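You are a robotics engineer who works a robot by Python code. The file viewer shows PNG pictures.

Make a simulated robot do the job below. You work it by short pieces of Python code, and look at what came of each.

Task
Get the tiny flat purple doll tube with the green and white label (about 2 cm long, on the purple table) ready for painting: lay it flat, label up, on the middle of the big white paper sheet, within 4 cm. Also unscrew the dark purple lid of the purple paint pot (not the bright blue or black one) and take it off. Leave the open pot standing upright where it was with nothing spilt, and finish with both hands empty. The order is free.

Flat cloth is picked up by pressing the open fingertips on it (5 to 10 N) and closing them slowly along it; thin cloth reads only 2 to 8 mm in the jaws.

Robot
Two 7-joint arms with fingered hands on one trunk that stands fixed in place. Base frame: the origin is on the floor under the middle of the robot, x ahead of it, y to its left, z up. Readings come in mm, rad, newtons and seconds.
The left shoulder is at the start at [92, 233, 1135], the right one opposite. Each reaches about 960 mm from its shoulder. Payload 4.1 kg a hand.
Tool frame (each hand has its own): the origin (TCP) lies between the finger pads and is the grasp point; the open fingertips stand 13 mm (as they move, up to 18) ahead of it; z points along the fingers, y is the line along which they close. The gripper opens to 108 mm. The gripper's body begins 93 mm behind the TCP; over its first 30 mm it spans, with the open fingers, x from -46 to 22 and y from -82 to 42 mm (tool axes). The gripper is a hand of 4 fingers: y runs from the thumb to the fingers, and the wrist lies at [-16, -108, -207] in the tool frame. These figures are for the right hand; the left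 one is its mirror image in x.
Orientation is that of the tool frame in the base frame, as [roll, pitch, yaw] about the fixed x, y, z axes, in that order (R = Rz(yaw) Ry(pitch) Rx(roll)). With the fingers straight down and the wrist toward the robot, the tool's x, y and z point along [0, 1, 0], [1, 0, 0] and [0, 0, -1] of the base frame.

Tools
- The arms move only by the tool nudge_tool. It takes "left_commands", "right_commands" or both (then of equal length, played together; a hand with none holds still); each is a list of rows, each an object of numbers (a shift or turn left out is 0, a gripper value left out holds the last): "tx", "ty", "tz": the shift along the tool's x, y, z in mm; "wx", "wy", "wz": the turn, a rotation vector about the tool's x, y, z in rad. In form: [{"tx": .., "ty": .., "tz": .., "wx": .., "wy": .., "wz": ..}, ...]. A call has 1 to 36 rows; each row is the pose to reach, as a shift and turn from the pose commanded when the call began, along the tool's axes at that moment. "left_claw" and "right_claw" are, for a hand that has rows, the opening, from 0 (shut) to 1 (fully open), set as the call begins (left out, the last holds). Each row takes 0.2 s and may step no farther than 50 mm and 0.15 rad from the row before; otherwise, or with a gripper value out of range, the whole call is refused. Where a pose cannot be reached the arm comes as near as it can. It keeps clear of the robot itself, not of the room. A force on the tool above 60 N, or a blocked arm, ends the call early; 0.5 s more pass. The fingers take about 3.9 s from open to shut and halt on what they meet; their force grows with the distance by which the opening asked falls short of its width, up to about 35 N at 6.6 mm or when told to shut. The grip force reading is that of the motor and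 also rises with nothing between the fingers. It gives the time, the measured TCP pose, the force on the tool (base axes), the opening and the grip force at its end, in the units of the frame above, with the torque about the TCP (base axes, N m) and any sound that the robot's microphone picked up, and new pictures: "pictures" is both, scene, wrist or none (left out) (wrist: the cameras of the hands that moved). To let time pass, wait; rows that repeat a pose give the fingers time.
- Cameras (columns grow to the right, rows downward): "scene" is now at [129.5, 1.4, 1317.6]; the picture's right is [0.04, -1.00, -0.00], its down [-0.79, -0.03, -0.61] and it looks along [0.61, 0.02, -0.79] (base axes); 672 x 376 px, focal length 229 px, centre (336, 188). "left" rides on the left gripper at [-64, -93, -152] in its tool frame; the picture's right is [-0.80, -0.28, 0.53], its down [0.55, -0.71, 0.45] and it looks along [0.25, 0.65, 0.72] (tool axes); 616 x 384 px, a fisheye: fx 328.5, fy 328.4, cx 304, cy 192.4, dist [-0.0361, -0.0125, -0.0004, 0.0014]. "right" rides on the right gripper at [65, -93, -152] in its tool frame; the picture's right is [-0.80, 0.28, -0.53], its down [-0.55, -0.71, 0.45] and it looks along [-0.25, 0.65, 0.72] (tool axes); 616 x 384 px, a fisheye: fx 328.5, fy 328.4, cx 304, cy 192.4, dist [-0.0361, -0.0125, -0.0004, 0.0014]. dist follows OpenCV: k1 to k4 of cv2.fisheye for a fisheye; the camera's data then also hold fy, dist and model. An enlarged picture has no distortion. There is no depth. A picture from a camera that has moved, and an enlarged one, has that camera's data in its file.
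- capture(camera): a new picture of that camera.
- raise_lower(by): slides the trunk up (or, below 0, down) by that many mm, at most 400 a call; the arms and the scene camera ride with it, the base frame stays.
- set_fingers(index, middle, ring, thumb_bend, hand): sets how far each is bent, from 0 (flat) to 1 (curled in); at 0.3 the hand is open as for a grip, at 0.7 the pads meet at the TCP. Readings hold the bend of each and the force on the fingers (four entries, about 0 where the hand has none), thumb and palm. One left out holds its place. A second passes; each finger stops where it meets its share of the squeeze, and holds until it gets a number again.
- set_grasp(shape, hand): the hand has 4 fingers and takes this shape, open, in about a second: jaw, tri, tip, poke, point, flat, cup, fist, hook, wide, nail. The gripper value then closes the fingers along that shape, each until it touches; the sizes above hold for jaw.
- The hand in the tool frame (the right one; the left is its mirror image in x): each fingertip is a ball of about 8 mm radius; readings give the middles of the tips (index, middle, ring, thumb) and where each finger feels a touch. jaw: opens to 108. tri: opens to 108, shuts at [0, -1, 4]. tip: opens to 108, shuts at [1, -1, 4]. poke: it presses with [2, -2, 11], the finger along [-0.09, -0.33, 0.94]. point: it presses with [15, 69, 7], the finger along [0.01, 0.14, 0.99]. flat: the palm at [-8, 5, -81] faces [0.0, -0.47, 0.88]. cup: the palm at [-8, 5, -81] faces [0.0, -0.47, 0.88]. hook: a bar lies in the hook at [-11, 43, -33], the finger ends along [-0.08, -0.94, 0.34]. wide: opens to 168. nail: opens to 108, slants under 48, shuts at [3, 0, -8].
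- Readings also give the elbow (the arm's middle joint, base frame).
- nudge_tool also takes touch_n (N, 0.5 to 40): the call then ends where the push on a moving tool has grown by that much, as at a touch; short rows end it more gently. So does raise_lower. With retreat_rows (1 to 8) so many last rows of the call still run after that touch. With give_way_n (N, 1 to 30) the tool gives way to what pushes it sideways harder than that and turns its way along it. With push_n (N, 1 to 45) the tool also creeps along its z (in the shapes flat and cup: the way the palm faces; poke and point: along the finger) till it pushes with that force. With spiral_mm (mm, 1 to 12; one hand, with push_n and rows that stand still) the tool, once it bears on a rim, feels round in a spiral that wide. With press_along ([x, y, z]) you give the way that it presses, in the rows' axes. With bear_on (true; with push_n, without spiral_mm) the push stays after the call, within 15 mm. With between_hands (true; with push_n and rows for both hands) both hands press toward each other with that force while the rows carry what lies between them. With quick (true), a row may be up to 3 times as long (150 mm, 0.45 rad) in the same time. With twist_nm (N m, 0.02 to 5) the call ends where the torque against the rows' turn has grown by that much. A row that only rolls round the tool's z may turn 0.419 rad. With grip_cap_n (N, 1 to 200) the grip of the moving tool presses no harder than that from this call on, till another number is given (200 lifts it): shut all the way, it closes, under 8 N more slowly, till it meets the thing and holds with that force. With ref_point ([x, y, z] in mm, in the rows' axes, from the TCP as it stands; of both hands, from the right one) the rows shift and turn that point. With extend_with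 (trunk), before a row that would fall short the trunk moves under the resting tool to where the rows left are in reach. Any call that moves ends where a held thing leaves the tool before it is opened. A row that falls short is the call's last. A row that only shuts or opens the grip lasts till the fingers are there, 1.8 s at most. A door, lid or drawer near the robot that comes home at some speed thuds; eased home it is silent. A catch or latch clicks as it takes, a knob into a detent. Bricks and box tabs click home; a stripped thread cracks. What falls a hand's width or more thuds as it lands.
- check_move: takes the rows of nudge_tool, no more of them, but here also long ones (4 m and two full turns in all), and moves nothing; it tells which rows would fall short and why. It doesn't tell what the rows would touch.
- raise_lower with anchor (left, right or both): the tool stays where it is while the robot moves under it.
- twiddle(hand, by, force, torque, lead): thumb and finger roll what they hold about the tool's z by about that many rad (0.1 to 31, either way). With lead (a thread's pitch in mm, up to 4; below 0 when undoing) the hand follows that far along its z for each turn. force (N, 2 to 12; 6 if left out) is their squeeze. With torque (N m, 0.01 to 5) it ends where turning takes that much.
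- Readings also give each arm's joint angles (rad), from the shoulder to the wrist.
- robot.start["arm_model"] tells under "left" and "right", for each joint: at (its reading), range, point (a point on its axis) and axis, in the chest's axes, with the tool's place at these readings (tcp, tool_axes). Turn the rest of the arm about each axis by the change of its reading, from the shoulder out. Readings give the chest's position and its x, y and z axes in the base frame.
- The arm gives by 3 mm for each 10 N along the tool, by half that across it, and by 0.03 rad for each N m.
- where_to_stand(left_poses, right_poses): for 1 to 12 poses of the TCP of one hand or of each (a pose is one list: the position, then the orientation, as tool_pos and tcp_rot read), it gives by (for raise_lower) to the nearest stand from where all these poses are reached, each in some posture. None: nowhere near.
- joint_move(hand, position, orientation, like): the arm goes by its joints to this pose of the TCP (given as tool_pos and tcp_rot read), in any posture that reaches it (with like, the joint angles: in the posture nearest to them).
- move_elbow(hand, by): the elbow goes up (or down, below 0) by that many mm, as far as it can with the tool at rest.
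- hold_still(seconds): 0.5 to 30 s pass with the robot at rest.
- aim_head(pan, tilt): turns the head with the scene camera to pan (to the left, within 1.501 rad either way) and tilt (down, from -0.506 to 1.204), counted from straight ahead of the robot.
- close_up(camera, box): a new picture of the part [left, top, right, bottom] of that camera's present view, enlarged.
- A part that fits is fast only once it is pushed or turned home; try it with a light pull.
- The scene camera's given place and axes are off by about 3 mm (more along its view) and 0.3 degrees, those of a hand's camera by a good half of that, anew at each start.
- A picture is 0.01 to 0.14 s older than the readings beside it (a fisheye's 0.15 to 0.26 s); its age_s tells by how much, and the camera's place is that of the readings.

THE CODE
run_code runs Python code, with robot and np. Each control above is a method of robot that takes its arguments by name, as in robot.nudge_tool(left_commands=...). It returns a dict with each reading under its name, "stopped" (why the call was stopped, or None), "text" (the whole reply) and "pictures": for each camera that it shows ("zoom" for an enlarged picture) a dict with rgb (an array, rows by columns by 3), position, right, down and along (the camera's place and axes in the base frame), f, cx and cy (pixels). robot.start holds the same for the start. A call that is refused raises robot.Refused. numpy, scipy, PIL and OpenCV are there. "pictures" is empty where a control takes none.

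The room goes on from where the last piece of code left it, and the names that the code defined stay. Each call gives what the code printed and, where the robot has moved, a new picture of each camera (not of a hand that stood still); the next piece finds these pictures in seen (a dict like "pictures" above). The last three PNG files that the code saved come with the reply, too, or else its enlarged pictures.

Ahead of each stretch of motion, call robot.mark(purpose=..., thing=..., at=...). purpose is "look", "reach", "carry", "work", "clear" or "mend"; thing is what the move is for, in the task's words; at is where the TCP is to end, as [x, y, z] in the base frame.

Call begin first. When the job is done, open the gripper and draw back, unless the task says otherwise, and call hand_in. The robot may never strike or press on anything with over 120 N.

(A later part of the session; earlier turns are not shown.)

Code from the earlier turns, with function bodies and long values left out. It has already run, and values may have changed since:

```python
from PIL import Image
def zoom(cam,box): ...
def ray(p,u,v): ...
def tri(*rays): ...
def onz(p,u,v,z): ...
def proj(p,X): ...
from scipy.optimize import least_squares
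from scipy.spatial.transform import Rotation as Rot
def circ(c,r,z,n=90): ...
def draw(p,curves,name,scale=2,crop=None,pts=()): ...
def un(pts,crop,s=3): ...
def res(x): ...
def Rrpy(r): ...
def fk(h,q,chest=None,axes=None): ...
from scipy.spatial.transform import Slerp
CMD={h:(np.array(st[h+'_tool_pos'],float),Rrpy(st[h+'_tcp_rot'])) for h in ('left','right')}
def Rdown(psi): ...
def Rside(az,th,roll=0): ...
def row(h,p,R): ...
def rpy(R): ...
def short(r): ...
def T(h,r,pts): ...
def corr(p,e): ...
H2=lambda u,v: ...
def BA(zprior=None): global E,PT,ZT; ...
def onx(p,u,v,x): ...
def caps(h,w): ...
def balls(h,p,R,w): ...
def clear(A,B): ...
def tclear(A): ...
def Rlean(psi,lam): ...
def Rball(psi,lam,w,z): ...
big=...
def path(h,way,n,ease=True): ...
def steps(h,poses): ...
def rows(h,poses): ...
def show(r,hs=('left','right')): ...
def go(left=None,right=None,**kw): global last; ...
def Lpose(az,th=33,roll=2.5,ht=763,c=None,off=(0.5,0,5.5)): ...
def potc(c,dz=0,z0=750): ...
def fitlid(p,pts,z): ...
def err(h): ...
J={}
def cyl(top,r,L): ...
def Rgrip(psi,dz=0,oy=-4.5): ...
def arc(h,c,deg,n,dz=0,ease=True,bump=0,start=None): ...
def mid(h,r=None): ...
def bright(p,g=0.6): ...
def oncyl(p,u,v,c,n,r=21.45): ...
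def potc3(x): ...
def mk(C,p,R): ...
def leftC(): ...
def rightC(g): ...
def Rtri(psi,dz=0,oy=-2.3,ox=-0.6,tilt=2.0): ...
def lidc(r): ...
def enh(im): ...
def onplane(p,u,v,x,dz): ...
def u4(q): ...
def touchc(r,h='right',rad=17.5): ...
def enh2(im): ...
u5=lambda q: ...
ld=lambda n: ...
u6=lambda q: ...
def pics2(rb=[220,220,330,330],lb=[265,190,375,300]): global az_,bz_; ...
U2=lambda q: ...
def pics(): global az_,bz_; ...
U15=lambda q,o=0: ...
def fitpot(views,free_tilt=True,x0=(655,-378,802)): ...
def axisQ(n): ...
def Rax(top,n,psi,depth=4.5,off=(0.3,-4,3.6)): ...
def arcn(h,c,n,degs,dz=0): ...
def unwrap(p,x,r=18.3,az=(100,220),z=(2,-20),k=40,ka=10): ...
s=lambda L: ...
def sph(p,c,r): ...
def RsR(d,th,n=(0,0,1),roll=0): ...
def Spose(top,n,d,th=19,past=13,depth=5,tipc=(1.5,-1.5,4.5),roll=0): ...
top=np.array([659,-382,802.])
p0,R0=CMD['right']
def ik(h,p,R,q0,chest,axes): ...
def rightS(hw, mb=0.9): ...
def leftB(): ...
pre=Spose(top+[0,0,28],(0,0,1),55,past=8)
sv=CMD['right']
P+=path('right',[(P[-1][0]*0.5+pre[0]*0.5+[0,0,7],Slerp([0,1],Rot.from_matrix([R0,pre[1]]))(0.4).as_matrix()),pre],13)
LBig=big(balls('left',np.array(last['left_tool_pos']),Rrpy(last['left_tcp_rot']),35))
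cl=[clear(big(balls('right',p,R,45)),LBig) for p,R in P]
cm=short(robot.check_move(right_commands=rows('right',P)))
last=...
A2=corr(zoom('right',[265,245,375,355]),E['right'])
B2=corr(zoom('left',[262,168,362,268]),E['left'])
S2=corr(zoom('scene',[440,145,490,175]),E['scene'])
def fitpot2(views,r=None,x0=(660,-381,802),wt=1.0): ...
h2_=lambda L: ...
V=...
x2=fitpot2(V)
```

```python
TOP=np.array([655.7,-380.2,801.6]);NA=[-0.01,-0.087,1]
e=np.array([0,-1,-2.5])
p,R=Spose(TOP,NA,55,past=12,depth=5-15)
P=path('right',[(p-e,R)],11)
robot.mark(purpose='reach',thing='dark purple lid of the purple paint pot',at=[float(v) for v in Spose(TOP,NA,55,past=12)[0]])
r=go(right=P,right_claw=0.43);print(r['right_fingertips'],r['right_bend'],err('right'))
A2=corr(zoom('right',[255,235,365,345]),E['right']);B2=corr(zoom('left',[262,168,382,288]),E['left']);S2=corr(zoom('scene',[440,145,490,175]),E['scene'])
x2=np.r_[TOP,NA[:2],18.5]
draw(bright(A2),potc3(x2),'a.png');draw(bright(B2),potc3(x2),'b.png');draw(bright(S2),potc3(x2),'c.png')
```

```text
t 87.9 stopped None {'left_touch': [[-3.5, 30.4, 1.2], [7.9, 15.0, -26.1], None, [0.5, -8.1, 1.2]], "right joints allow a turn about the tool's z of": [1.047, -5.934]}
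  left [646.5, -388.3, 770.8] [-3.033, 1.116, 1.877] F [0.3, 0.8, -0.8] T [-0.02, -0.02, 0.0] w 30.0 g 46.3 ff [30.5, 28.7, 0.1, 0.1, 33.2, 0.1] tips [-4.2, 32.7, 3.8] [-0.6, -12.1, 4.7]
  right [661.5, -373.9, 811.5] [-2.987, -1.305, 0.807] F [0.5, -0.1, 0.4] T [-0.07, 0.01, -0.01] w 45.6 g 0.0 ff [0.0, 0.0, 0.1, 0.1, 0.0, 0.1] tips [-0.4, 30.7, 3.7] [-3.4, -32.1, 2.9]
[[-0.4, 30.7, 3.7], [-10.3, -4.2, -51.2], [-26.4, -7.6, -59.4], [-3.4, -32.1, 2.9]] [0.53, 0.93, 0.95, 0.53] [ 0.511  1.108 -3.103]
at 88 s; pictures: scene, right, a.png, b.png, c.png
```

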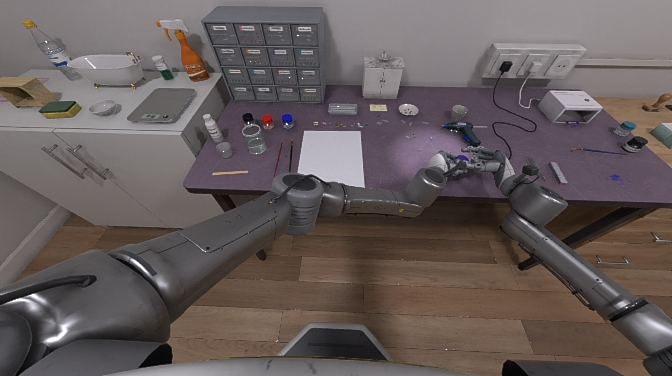

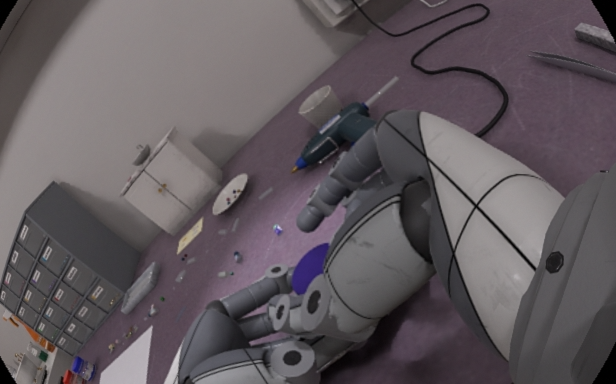

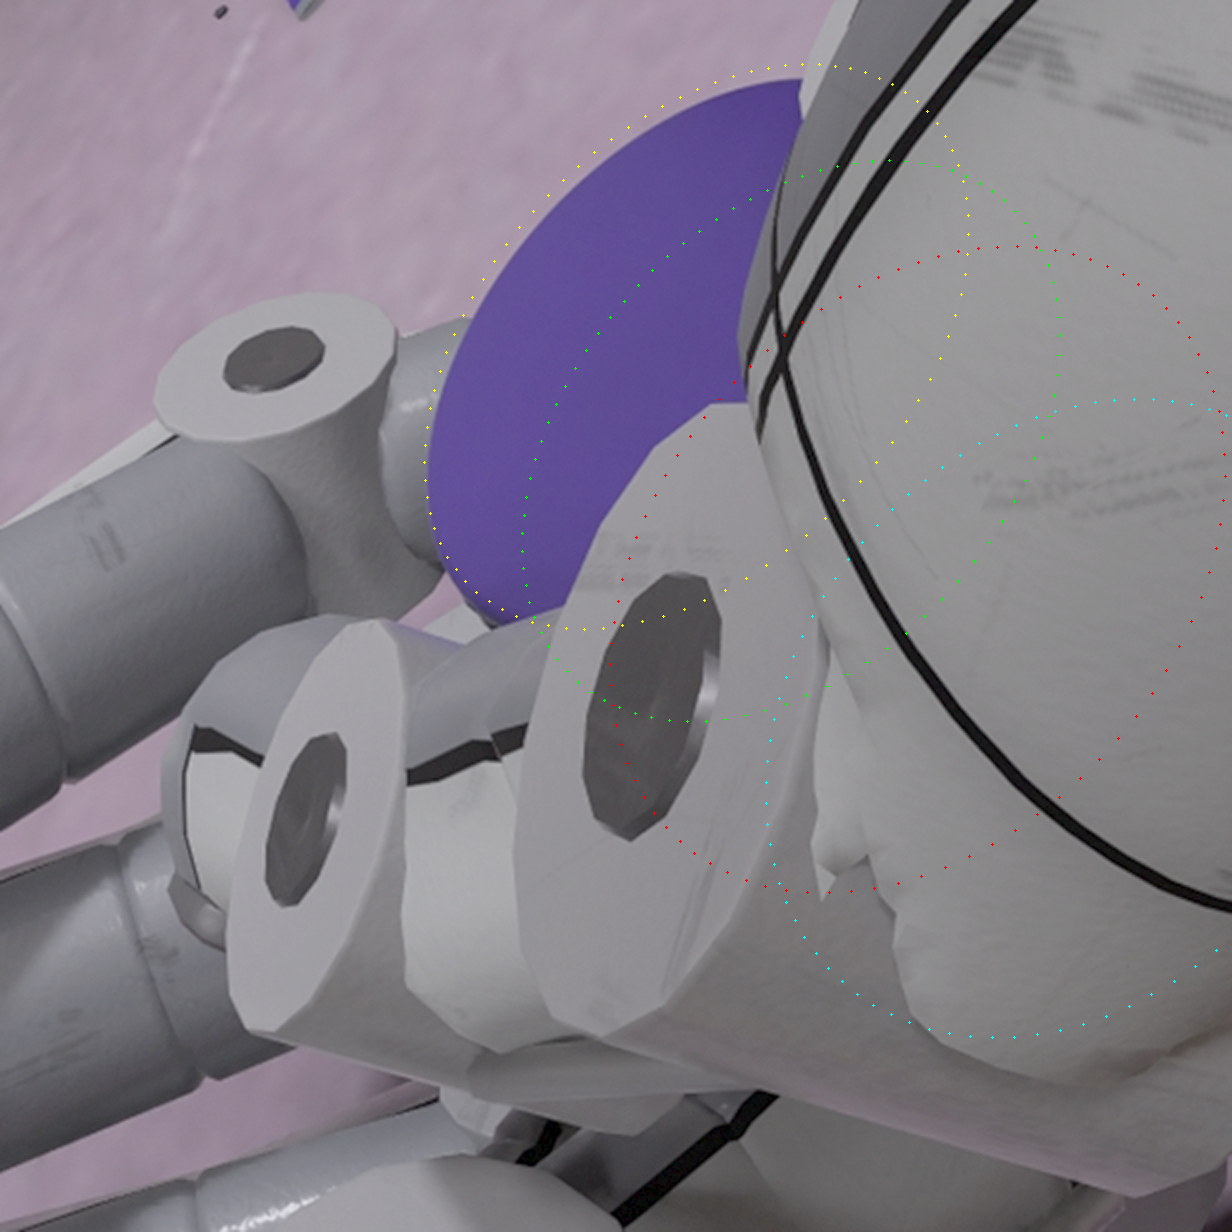

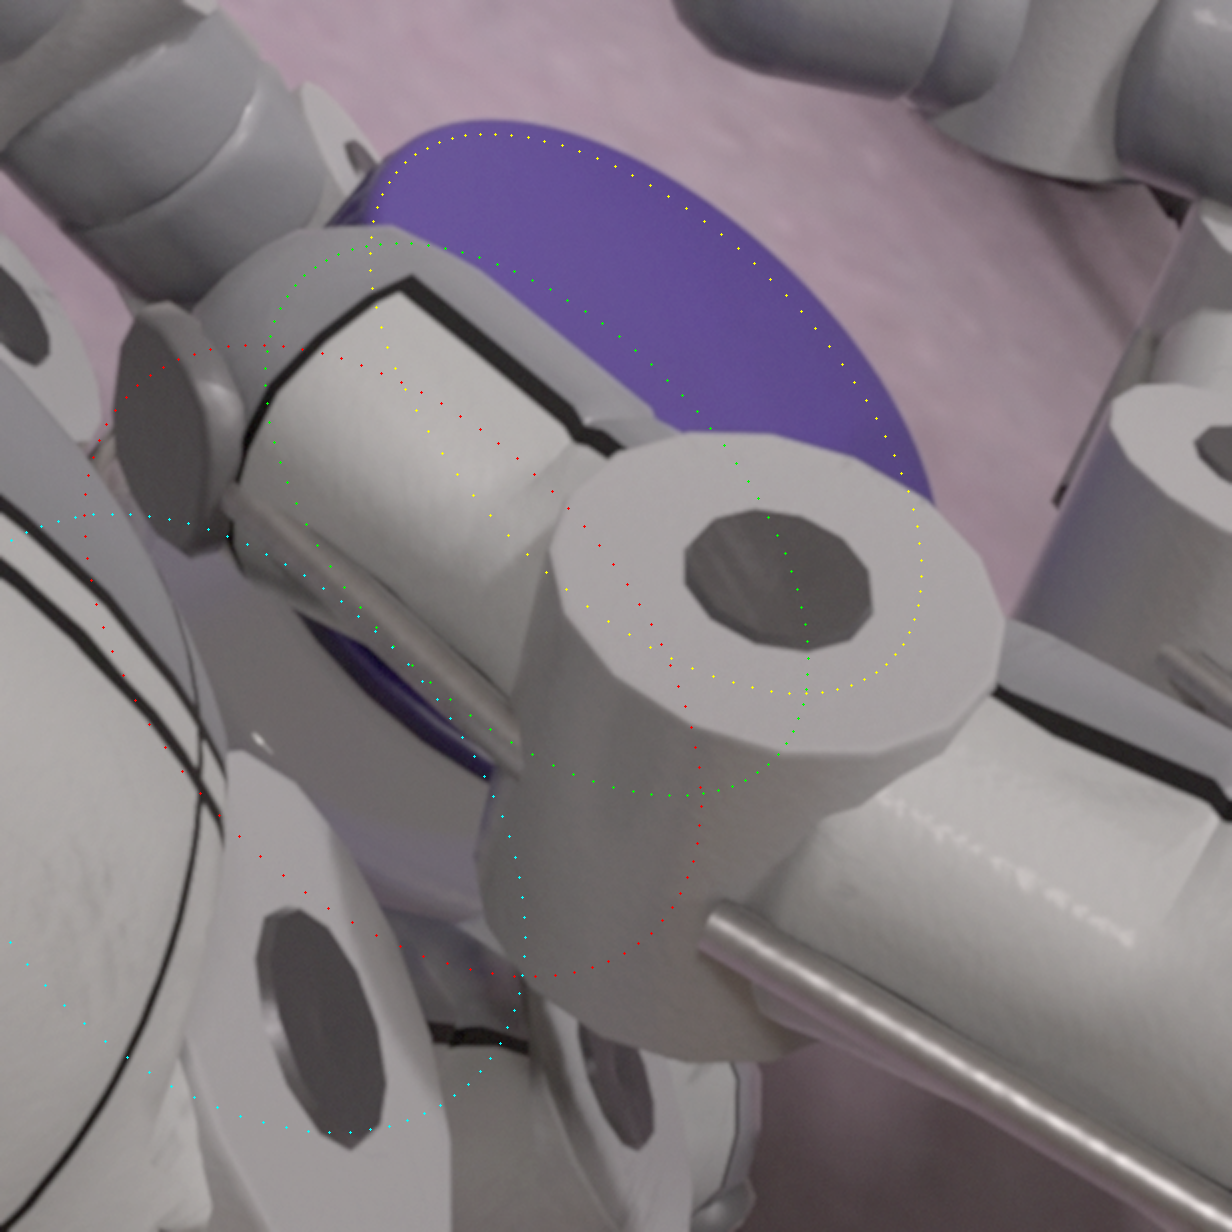

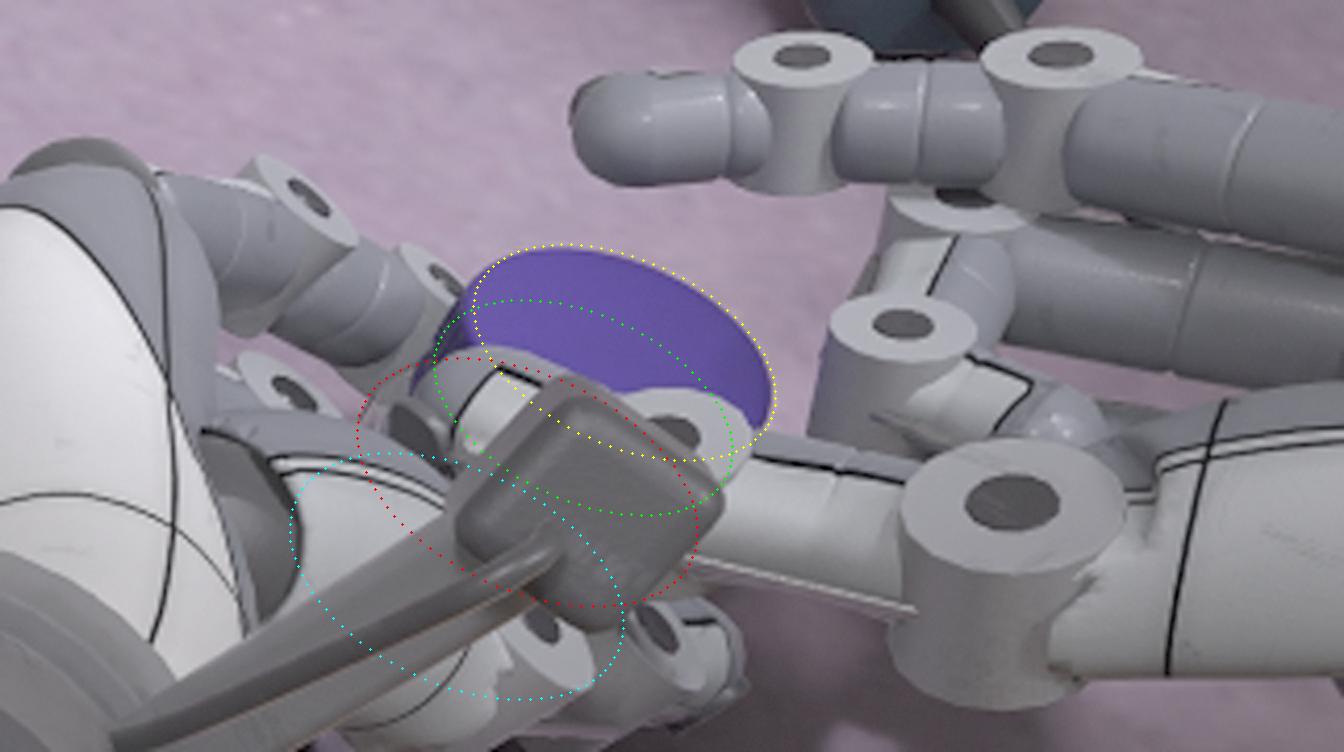

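```python
V=[(A2,{'top':h2_([(790,79),(700,101),(620,146),(540,217),(475,310),(436,400),(428,480),(440,556)])}),
   (B2,{'top':h2_([(420,136),(490,119),(570,132),(660,173),(760,249),(850,346),(910,440)])}),
   (S2,{'top':h2_([(500,263),(560,249),(620,258),(680,282),(735,322),(768,372)])})]
x2=fitpot2(V)
TOP=np.array([656.8,-381.4,801.3]);NA=[-0.015,-0.087,1]
def rightS(hw):
    s=(hw-31.4)/29.;m=lambda a,b:np.array(a)+s*(np.array(b)-np.array(a))
    it=m((-.4,30.7,4),(0,61,3));idp=m((1,37,-11),(2,57,-12.5));ip=m((4,42,-37),(5,49,-39))
    tt=m((-3.4,-32,3.2),(-7.6,-61,1.5));ti=m((-2.5,-35.5,-17),(-6.5,-55,-18));tm=m((0,-38,-51),(-1.5,-44,-53));tc=np.array((3,-28,-98))
    return [('itip',it,idp,7.5),('idip',idp,idp,9.5),('imid',idp,ip,8),('ipip',ip,ip,11),('iprox',ip,(9,32,-82),10),('ttip',tt,ti,8.5),('tip',ti,ti,12),('tmid',ti,tm,9.5),('tmcp',tm,tm,15),('tmeta',tm*.7+tc*.3,tc,20),
      ('mprox',(-11,35,-78),(-11,28,-32),10),('mmid',(-11,28,-32),(-10,1,-36),9),('rprox',(-30,32,-82),(-28.5,22,-38),11),('rmid',(-28.5,22,-38),(-27,-4,-44),10),
      ('palm1',(9,27,-88),(0,-50,-145),18),('palm2',(-33,27,-88),(-32,-50,-145),18),('base',(-16,-75,-163),(-16,-108,-207),45),('cam',(68,-100,-160),(68,-100,-160),24)]
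LB=leftB();tipc=(-0.8,-0.7,4.3)
for d in (30,40,50,60,70,80,90,100,110):
    p,R=Spose(TOP,NA,d,th=15,past=13,depth=4,tipc=tipc)
    print(d,[clear(mk(rightS(hw),p,R),LB) for hw in (19,25,31)],tclear(mk(rightS(19),p,R)))
draw(bright(A2),[sph(A2,T('left',last,J[k])[0],3) for k in J],'a.png')
```

```text
[ 653.444 -377.26   800.928   -0.129    0.09    18.801] 0.6890961953976937
30 [(-2.9, 'rmid', 'ttip'), (-3.1, 'tmcp', 'tmcp'), (-3.8, 'tmcp', 'tmcp')] (15.5, 'palm2')
40 [(-0.9, 'rmid', 'ttip'), (-0.9, 'rmid', 'ttip'), (-0.9, 'rmid', 'ttip')] (14.9, 'palm2')
50 [(0.6, 'rmid', 'ttip'), (-0.3, 'tip', 'tmid'), (-3.0, 'tip', 'tmid')] (14.5, 'palm2')
60 [(0.7, 'tip', 'tip'), (-1.2, 'tip', 'tmid'), (-3.8, 'tip', 'tmid')] (14.3, 'palm2')
70 [(-0.1, 'tip', 'tip'), (-1.8, 'tip', 'tip'), (-2.8, 'tip', 'tmid')] (14.4, 'palm2')
80 [(0.2, 'tip', 'tip'), (-1.5, 'tip', 'tip'), (-2.6, 'tip', 'tip')] (14.7, 'palm2')
90 [(1.7, 'tip', 'tip'), (-0.6, 'ttip', 'tip'), (-3.8, 'ttip', 'tmid')] (15.2, 'palm2')
100 [(1.9, 'ttip', 'tip'), (-1.9, 'ttip', 'tip'), (-4.8, 'ttip', 'tip')] (16.0, 'palm2')
110 [(0.8, 'ttip', 'tip'), (-3.0, 'ttip', 'tip'), (-5.3, 'ttip', 'tip')] (15.9, 'base')
at 88 s; pictures: a.png
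```

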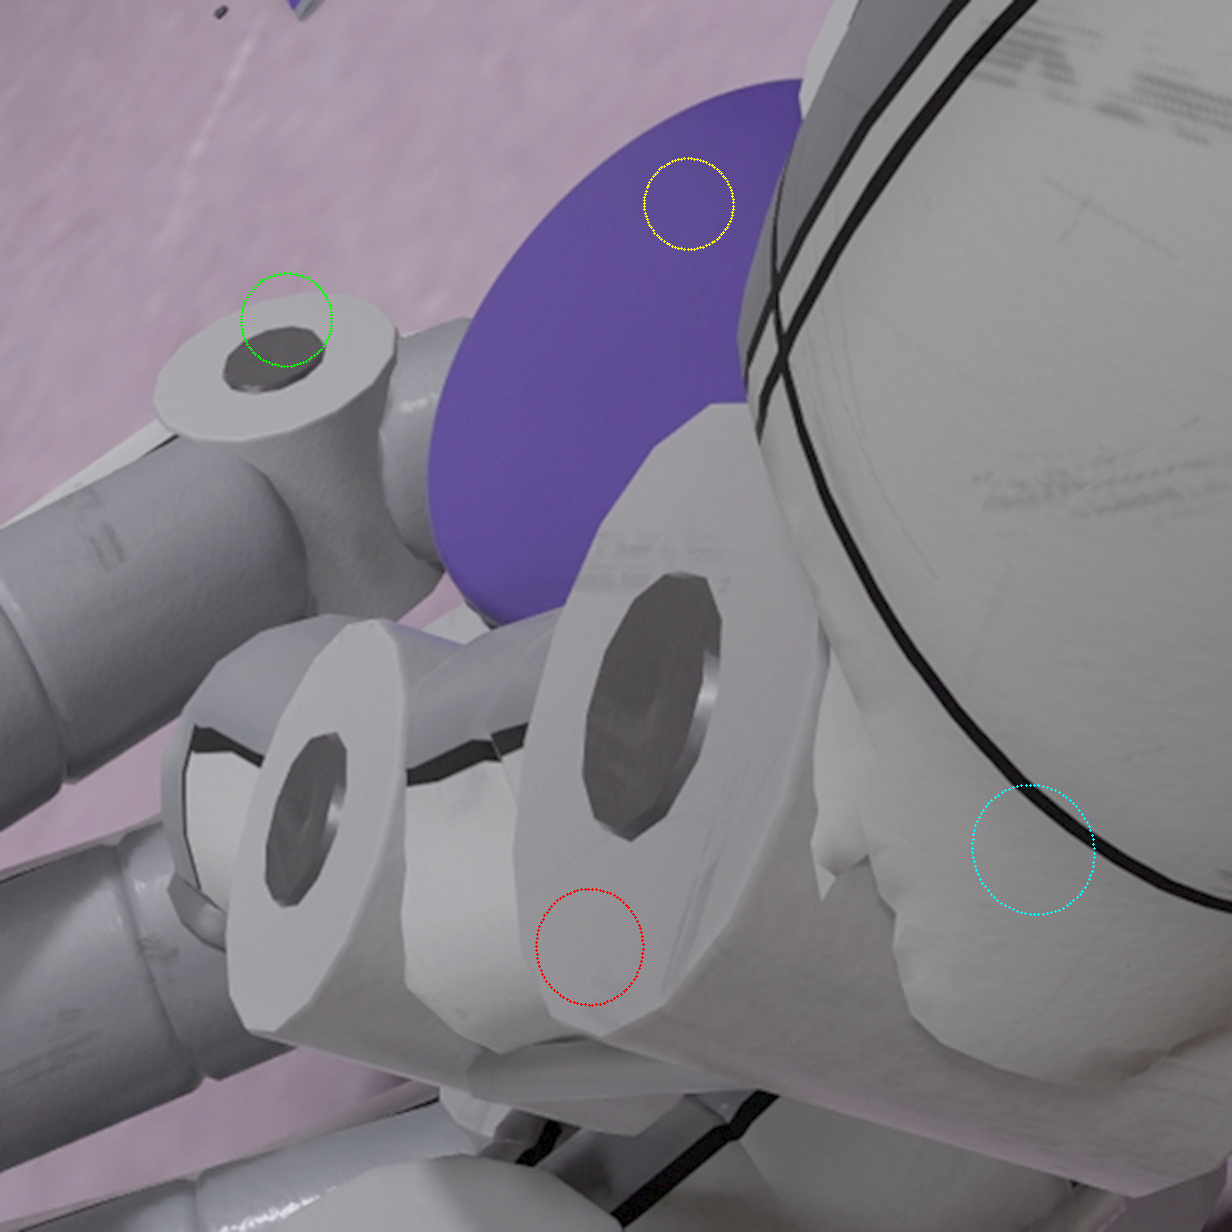

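```python
e=err('right')
p,R=Spose(TOP,NA,60,th=15,past=13.5,depth=4.3,tipc=tipc)
robot.mark(purpose='reach',thing='dark purple lid of the purple paint pot',at=[float(v) for v in p])
r=go(right=path('right',[(p-e,R)],5),right_claw=0.32,touch_n=5)
def rel(r=None):
    r=r or last;Q=axisQ(NA)[1]
    for h in ('left','right'):
        print(h,'tips',((T(h,r,r[h+'_fingertips'])-TOP)@Q).round(1).tolist())
        if h+'_touch' in r: print(h,'touch',((T(h,r,[t for t in r[h+'_touch'] if t])-TOP)@Q).round(1).tolist())
        F=np.array(r[h+'_contact_force']);print(h,'torque about axis',round(float((np.array(r[h+'_torque'])+np.cross((np.array(r[h+'_tool_pos'])-TOP)/1000,F))@axisQ(NA)[0]),2),'bend',r[h+'_bend'])
rel();print(err('right'))
B3=corr(zoom('left',[262,158,402,298]),E['left']);S3=corr(zoom('scene',[440,145,490,175]),E['scene'])
Image.fromarray(bright(B3)['rgb']).save('b.png');Image.fromarray(bright(S3)['rgb']).resize((1344,752),Image.BICUBIC).save('c.png')
```

```text
t 89.4 stopped None {'left_touch': [[-3.5, 31.2, -0.2], [8.0, 13.9, -25.0], None, [0.5, -6.9, 0.9]], 'right_touch': [None, None, None, [-10.3, -39.0, -15.5]], "right joints allow a turn about the tool's z of": [0.873, -1.745]}
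  left [646.3, -388.4, 770.7] [-3.032, 1.118, 1.88] F [-0.9, 0.6, -1.2] T [0.0, -0.05, -0.03] w 30.0 g 51.1 ff [39.6, 35.0, 0.0, 0.1, 27.4, 0.1] tips [-4.9, 34.4, 3.4] [-1.2, -11.1, 4.7]
  right [660.9, -374.9, 799.7] [-2.963, -1.387, 0.869] F [-0.4, 0.4, 2.8] T [-0.01, 0.09, 0.0] w 34.5 g 0.2 ff [0.0, 0.0, 0.0, 0.0, 0.5, 0.0] tips [-0.2, 26.0, 4.2] [-1.8, -26.2, 2.9]
left tips [[23.9, -7.4, -29.1], [-31.5, 35.0, -19.5], [-30.1, 64.2, -29.0], [-20.8, -16.6, -29.4]]
left touch [[20.0, -4.3, -28.9], [-2.6, 18.9, -29.3], [-17.6, -11.7, -30.0]]
left torque about axis -0.04 bend [0.51, 0.92, 1.0, 0.7]
right tips [[28.5, -3.3, -3.6], [-24.9, -35.7, 0.6], [-35.0, -45.5, -13.1], [-17.4, 21.5, -4.7]]
right touch [[-38.5, 10.7, -8.1]]
right torque about axis -0.0 bend [0.56, 0.93, 0.95, 0.58]
[-0.802 -0.491 -3.065]
at 89 s; pictures: scene, right, b.png, c.png
```

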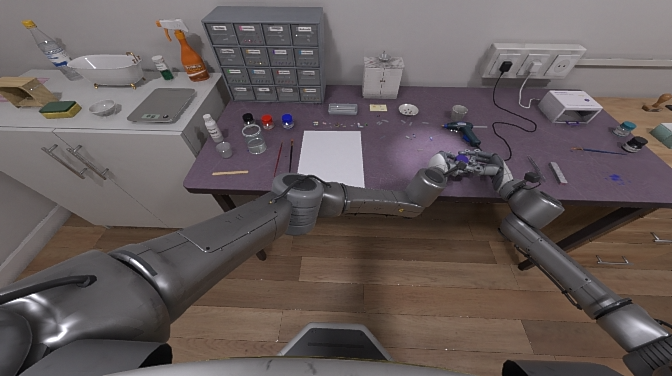

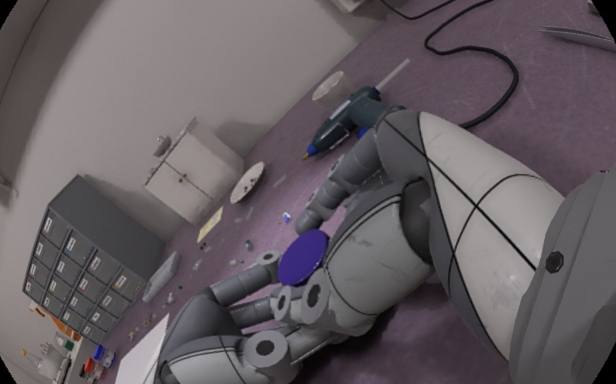

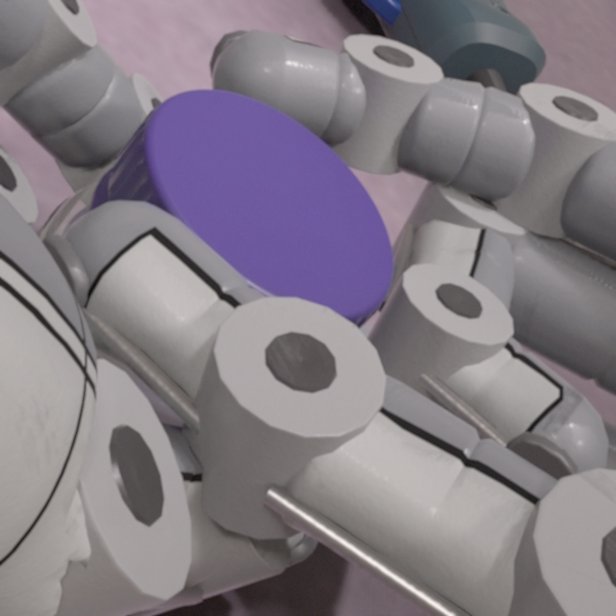

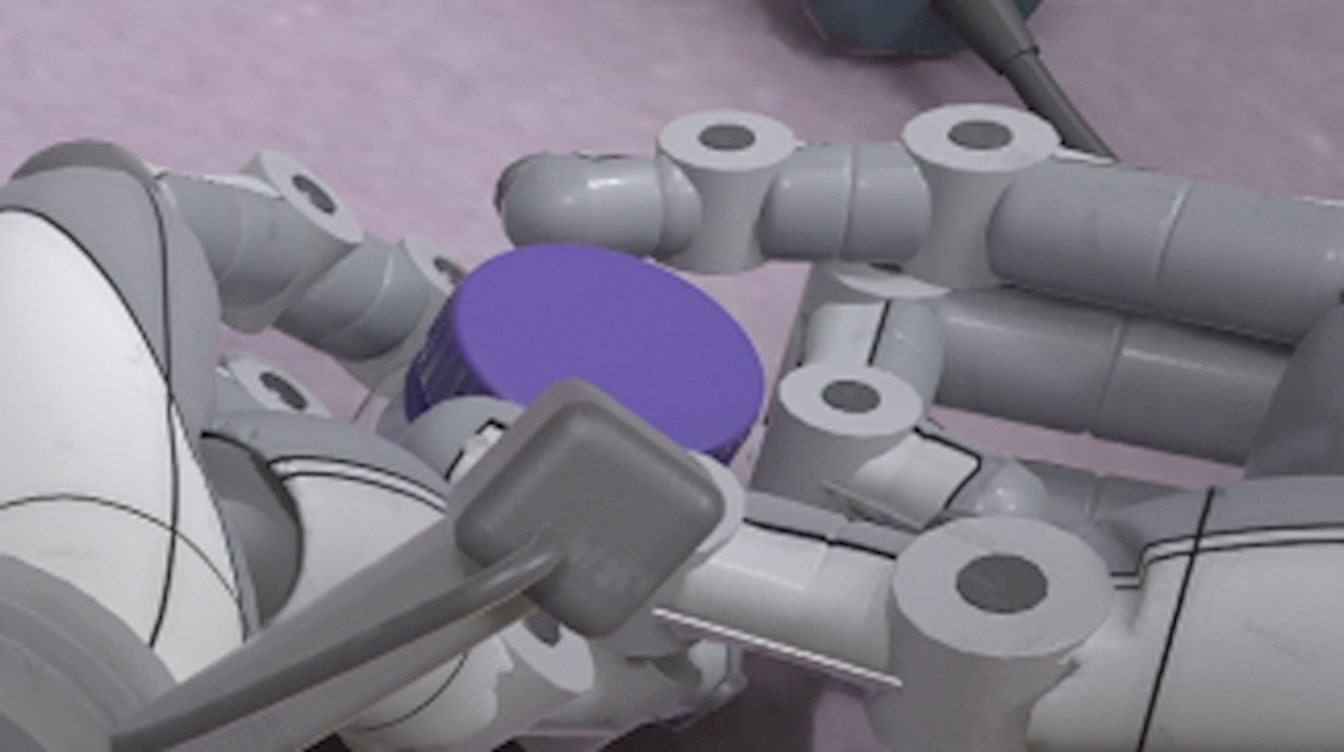

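```python
robot.mark(purpose='reach',thing='dark purple lid of the purple paint pot',at=[float(v) for v in last['right_tool_pos']])
p,R=CMD['right'];p=p+np.array([0.8,1.5,0])
r=go(right=[(p,R)]*4,right_claw=0,grip_cap_n=200);rel();print(r['right_fingertips'])
def look3():
    global A3,B3,S3
    A3=corr(zoom('right',[250,205,350,305]),E['right']);B3=corr(zoom('left',[262,160,372,270]),E['left']);S3=corr(zoom('scene',[440,145,490,175]),E['scene'])
    Image.fromarray(np.hstack([bright(A3)['rgb'],bright(B3)['rgb']])).resize((1848,924),Image.BICUBIC).save('a.png');Image.fromarray(bright(S3)['rgb']).resize((1344,752),Image.BICUBIC).save('c.png')
look3()
```

```text
t 90.7 stopped None {'left_mean force': [0.55, -0.72, -1.54], 'left_touch': [[-4.1, 31.6, 0.2], [8.4, 15.0, -25.6], None, [-0.5, -7.2, -0.2]], 'right_mean force': [-0.46, 0.83, 1.16], 'right_touch': [[0.4, 15.0, 0.2], [-8.6, 4.7, -29.5], None, [-1.7, -16.7, -3.2]], "right joints allow a turn about the tool's z of": [0.873, -1.745]}
  left [644.5, -388.6, 771.2] [-3.045, 1.118, 1.862] F [0.9, -3.9, 1.1] T [0.1, -0.07, -0.04] w 30.0 g 50.4 ff [39.5, 32.6, 0.0, 0.0, 27.8, 0.0] tips [-4.9, 34.4, 3.4] [-1.2, -11.1, 4.7]
  right [661.9, -371.1, 799.2] [-2.954, -1.388, 0.864] F [-1.1, 4.2, 0.3] T [0.01, 0.08, -0.03] w 24.2 g 34.5 ff [27.1, 0.5, 0.0, 0.0, 29.7, 0.0] tips [1.1, 15.2, 2.5] [-1.3, -21.0, 1.8]
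left tips [[22.1, -7.8, -28.4], [-33.6, 35.4, -20.0], [-31.4, 64.1, -28.4], [-22.7, -16.7, -28.9]]
left touch [[18.7, -5.1, -27.8], [-3.3, 19.6, -28.9], [-19.7, -11.2, -28.1]]
left torque about axis 0.02 bend [0.51, 0.92, 1.0, 0.7]
right tips [[19.6, 4.8, -2.7], [-24.2, -37.1, 1.3], [-35.2, -46.4, -11.9], [-12.4, 21.8, -4.7]]
right touch [[18.2, 2.8, -2.8], [-6.2, -18.9, -3.7], [-11.2, 15.4, -3.8]]
right torque about axis -0.0 bend [0.64, 0.96, 0.98, 0.59]
[[1.1, 15.2, 2.5], [-10.2, -1.8, -54.7], [-26.5, -6.6, -64.4], [-1.3, -21.0, 1.8]]
at 91 s; pictures: scene, right, a.png, c.png
```

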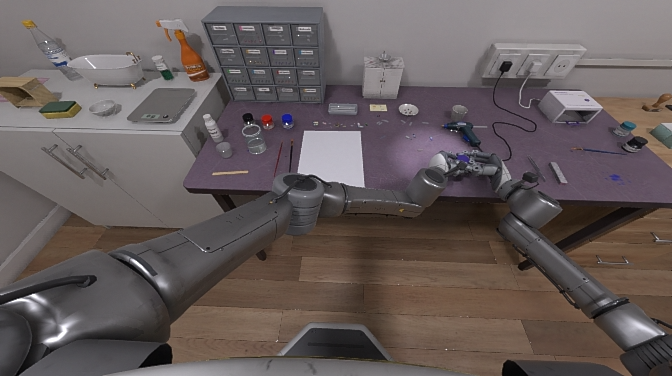

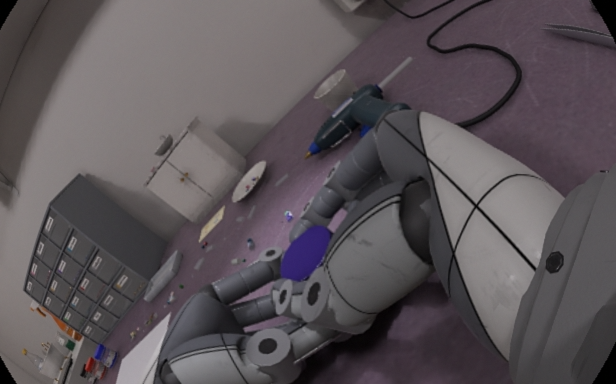

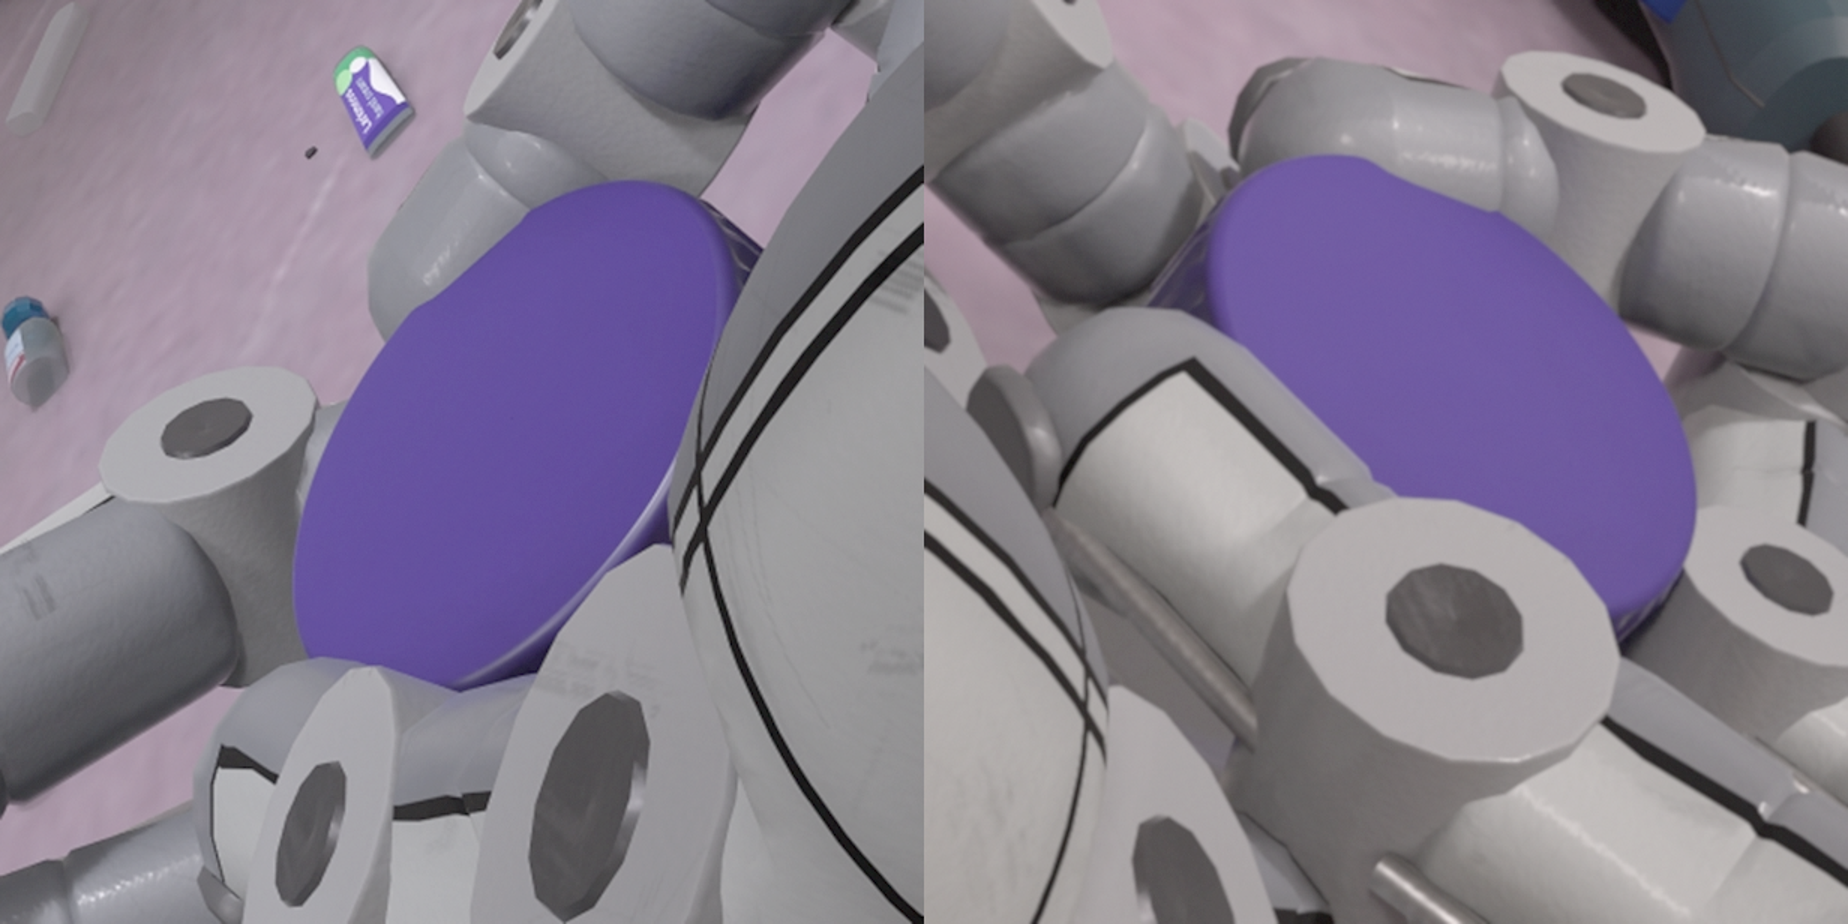

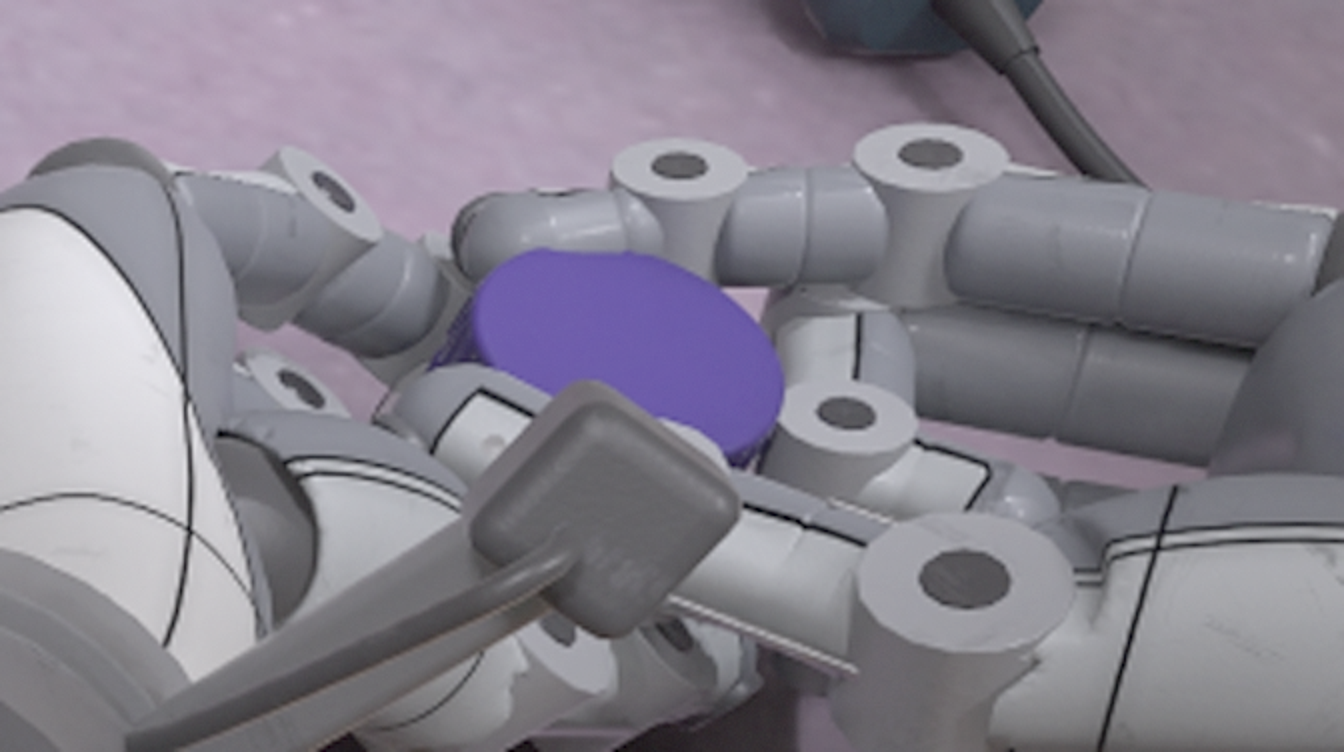

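```python
r=robot.set_fingers(middle=0.91,hand='right');last=r;show(r);rel();print(r['right_fingertips']);look3();A3p,B3p=A3,B3
```

```text
t 91.7 stopped None {'left_mean force': [2.25, -4.36, -0.14], 'left_touch': [[-4.5, 31.8, -0.2], [8.1, 14.1, -24.8], None, [0.6, -6.4, 0.6]], 'right_mean force': [-1.77, 4.3, 0.05], 'right_touch': [[0.6, 16.7, -1.1], [-8.9, 3.7, -26.2], None, [-1.2, -15.9, -2.0]]}
  left [644.8, -388.2, 770.6] [-3.034, 1.112, 1.874] F [3.9, -3.8, -0.7] T [0.16, -0.02, -0.03] w 30.3 g 49.7 ff [39.4, 33.6, 0.1, 0.1, 27.1, 0.0] tips [-4.9, 34.4, 3.4] [-1.2, -11.1, 4.7]
  right [661.4, -371.8, 797.8] [-2.969, -1.387, 0.873] F [-3.6, 3.7, 0.0] T [-0.06, 0.11, -0.1] w 22.8 g 40.8 ff [33.3, 18.5, 0.0, 0.1, 30.1, 0.0] tips [0.2, 17.8, 3.8] [-1.1, -19.5, 1.3]
left tips [[22.4, -7.4, -29.2], [-32.7, 34.6, -21.8], [-31.2, 64.5, -28.6], [-22.4, -16.4, -29.5]]
left touch [[19.2, -4.4, -28.1], [-3.8, 18.9, -29.4], [-18.7, -11.0, -30.1]]
left torque about axis 0.05 bend [0.5, 0.92, 1.0, 0.7]
right tips [[21.8, 3.5, -5.2], [-28.1, -33.6, -0.2], [-37.5, -48.3, -13.1], [-11.8, 19.9, -5.8]]
right touch [[18.5, 0.0, -3.5], [-6.2, -16.4, -6.2], [-10.3, 15.4, -5.0]]
right torque about axis -0.06 bend [0.62, 0.94, 1.0, 0.59]
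[[0.2, 17.8, 3.8], [-9.9, -6.5, -52.7], [-26.9, -7.2, -66.2], [-1.1, -19.5, 1.3]]
at 92 s; pictures: scene, a.png, c.png
```

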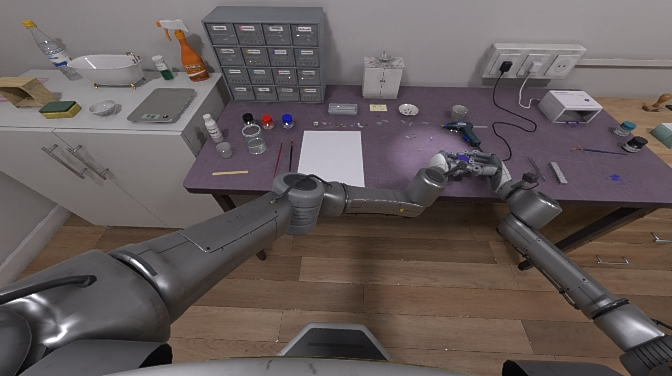

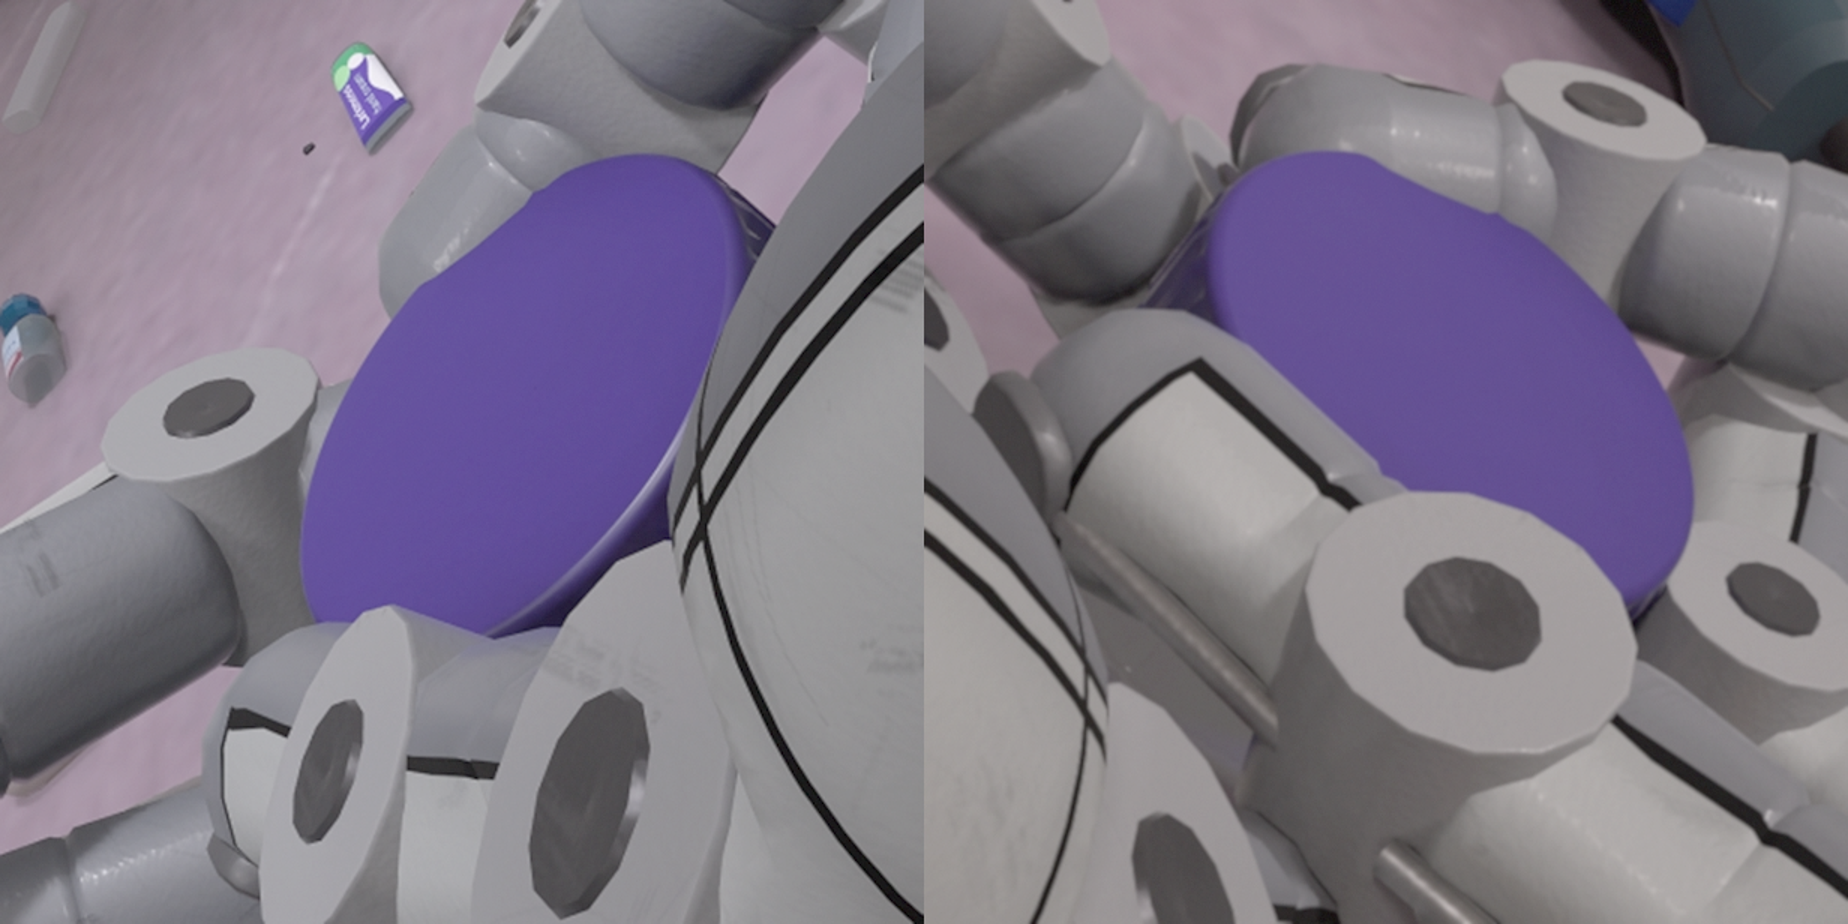

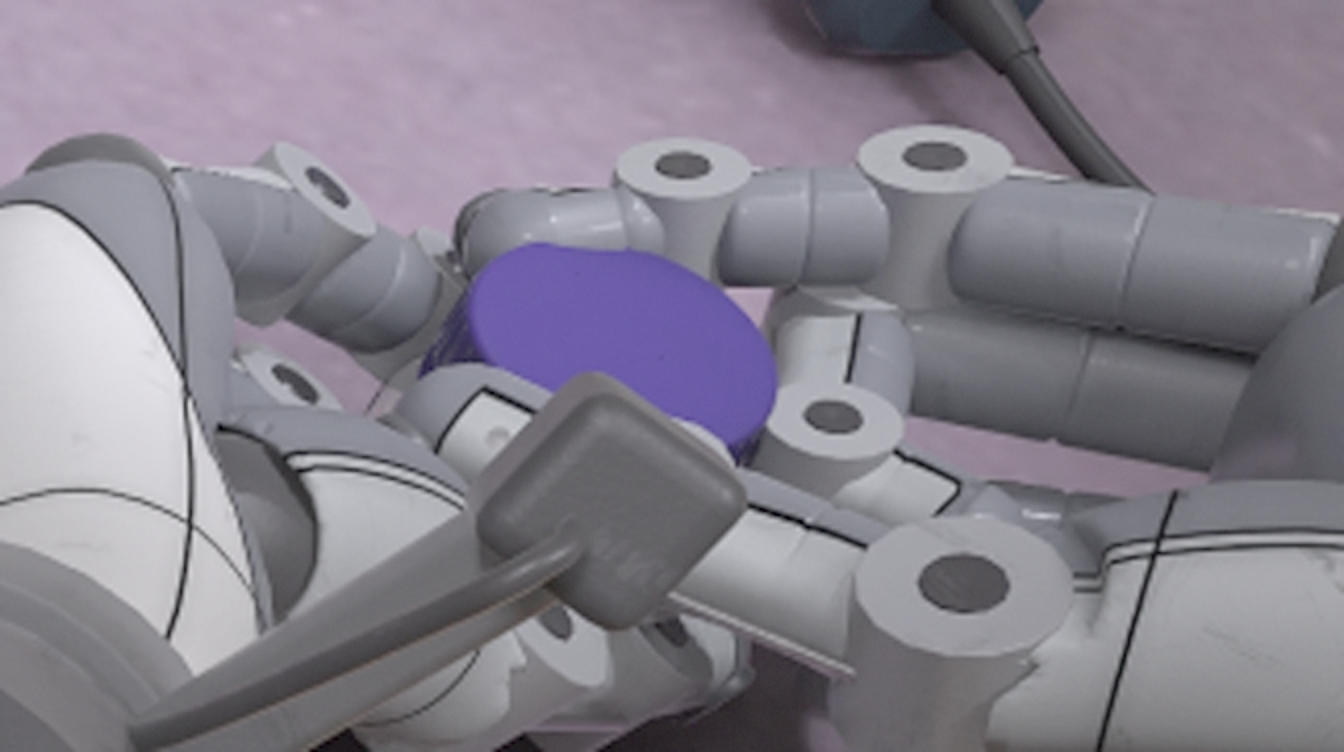

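```python
r=robot.set_fingers(middle=0.87,hand='right');last=r;show(r);rel();print(r['right_fingertips']);look3();A3p,B3p=A3,B3;print(err('right'),err('left'))
```

```text
t 92.5 stopped None {'left_mean force': [3.12, -3.91, -0.28], 'left_touch': [[-4.2, 32.2, -0.2], [7.8, 14.8, -25.0], None, [-0.2, -5.4, 0.9]], 'right_mean force': [-3.17, 3.75, 0.0], 'right_touch': [[1.2, 17.4, -1.3], [-9.3, 3.8, -27.3], None, [-1.0, -15.9, -0.8]]}
  left [645.0, -388.1, 770.6] [-3.044, 1.114, 1.865] F [3.7, -4.3, -0.4] T [0.15, -0.05, 0.0] w 30.3 g 50.3 ff [39.3, 33.7, 0.1, 0.1, 26.9, 0.1] tips [-4.9, 34.4, 3.4] [-1.2, -11.1, 4.7]
  right [661.4, -371.9, 797.7] [-2.971, -1.386, 0.875] F [-3.9, 4.2, -0.8] T [-0.06, 0.11, -0.13] w 23.0 g 43.1 ff [34.0, 21.3, 0.0, 0.0, 30.4, 0.0] tips [0.2, 17.8, 3.8] [-1.1, -19.5, 1.3]
left tips [[22.6, -7.3, -29.1], [-32.5, 34.7, -21.9], [-31.1, 64.5, -28.8], [-22.2, -16.3, -29.6]]
left touch [[19.8, -4.2, -28.3], [-2.9, 19.3, -29.1], [-17.4, -11.3, -29.6]]
left torque about axis 0.09 bend [0.5, 0.92, 1.0, 0.7]
right tips [[21.8, 3.4, -5.3], [-28.3, -33.0, -1.1], [-37.5, -48.4, -13.1], [-11.8, 19.8, -5.9]]
right touch [[19.1, -0.4, -3.0], [-6.7, -17.6, -6.3], [-9.7, 16.3, -5.2]]
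right torque about axis -0.08 bend [0.62, 0.93, 1.0, 0.59]
[[0.2, 17.8, 3.8], [-10.6, -7.1, -52.0], [-26.9, -7.2, -66.2], [-1.1, -19.5, 1.3]]
[-1.102  1.009 -5.065] [ 2.202 -0.05   0.515]
at 93 s; pictures: scene, a.png, c.png
```

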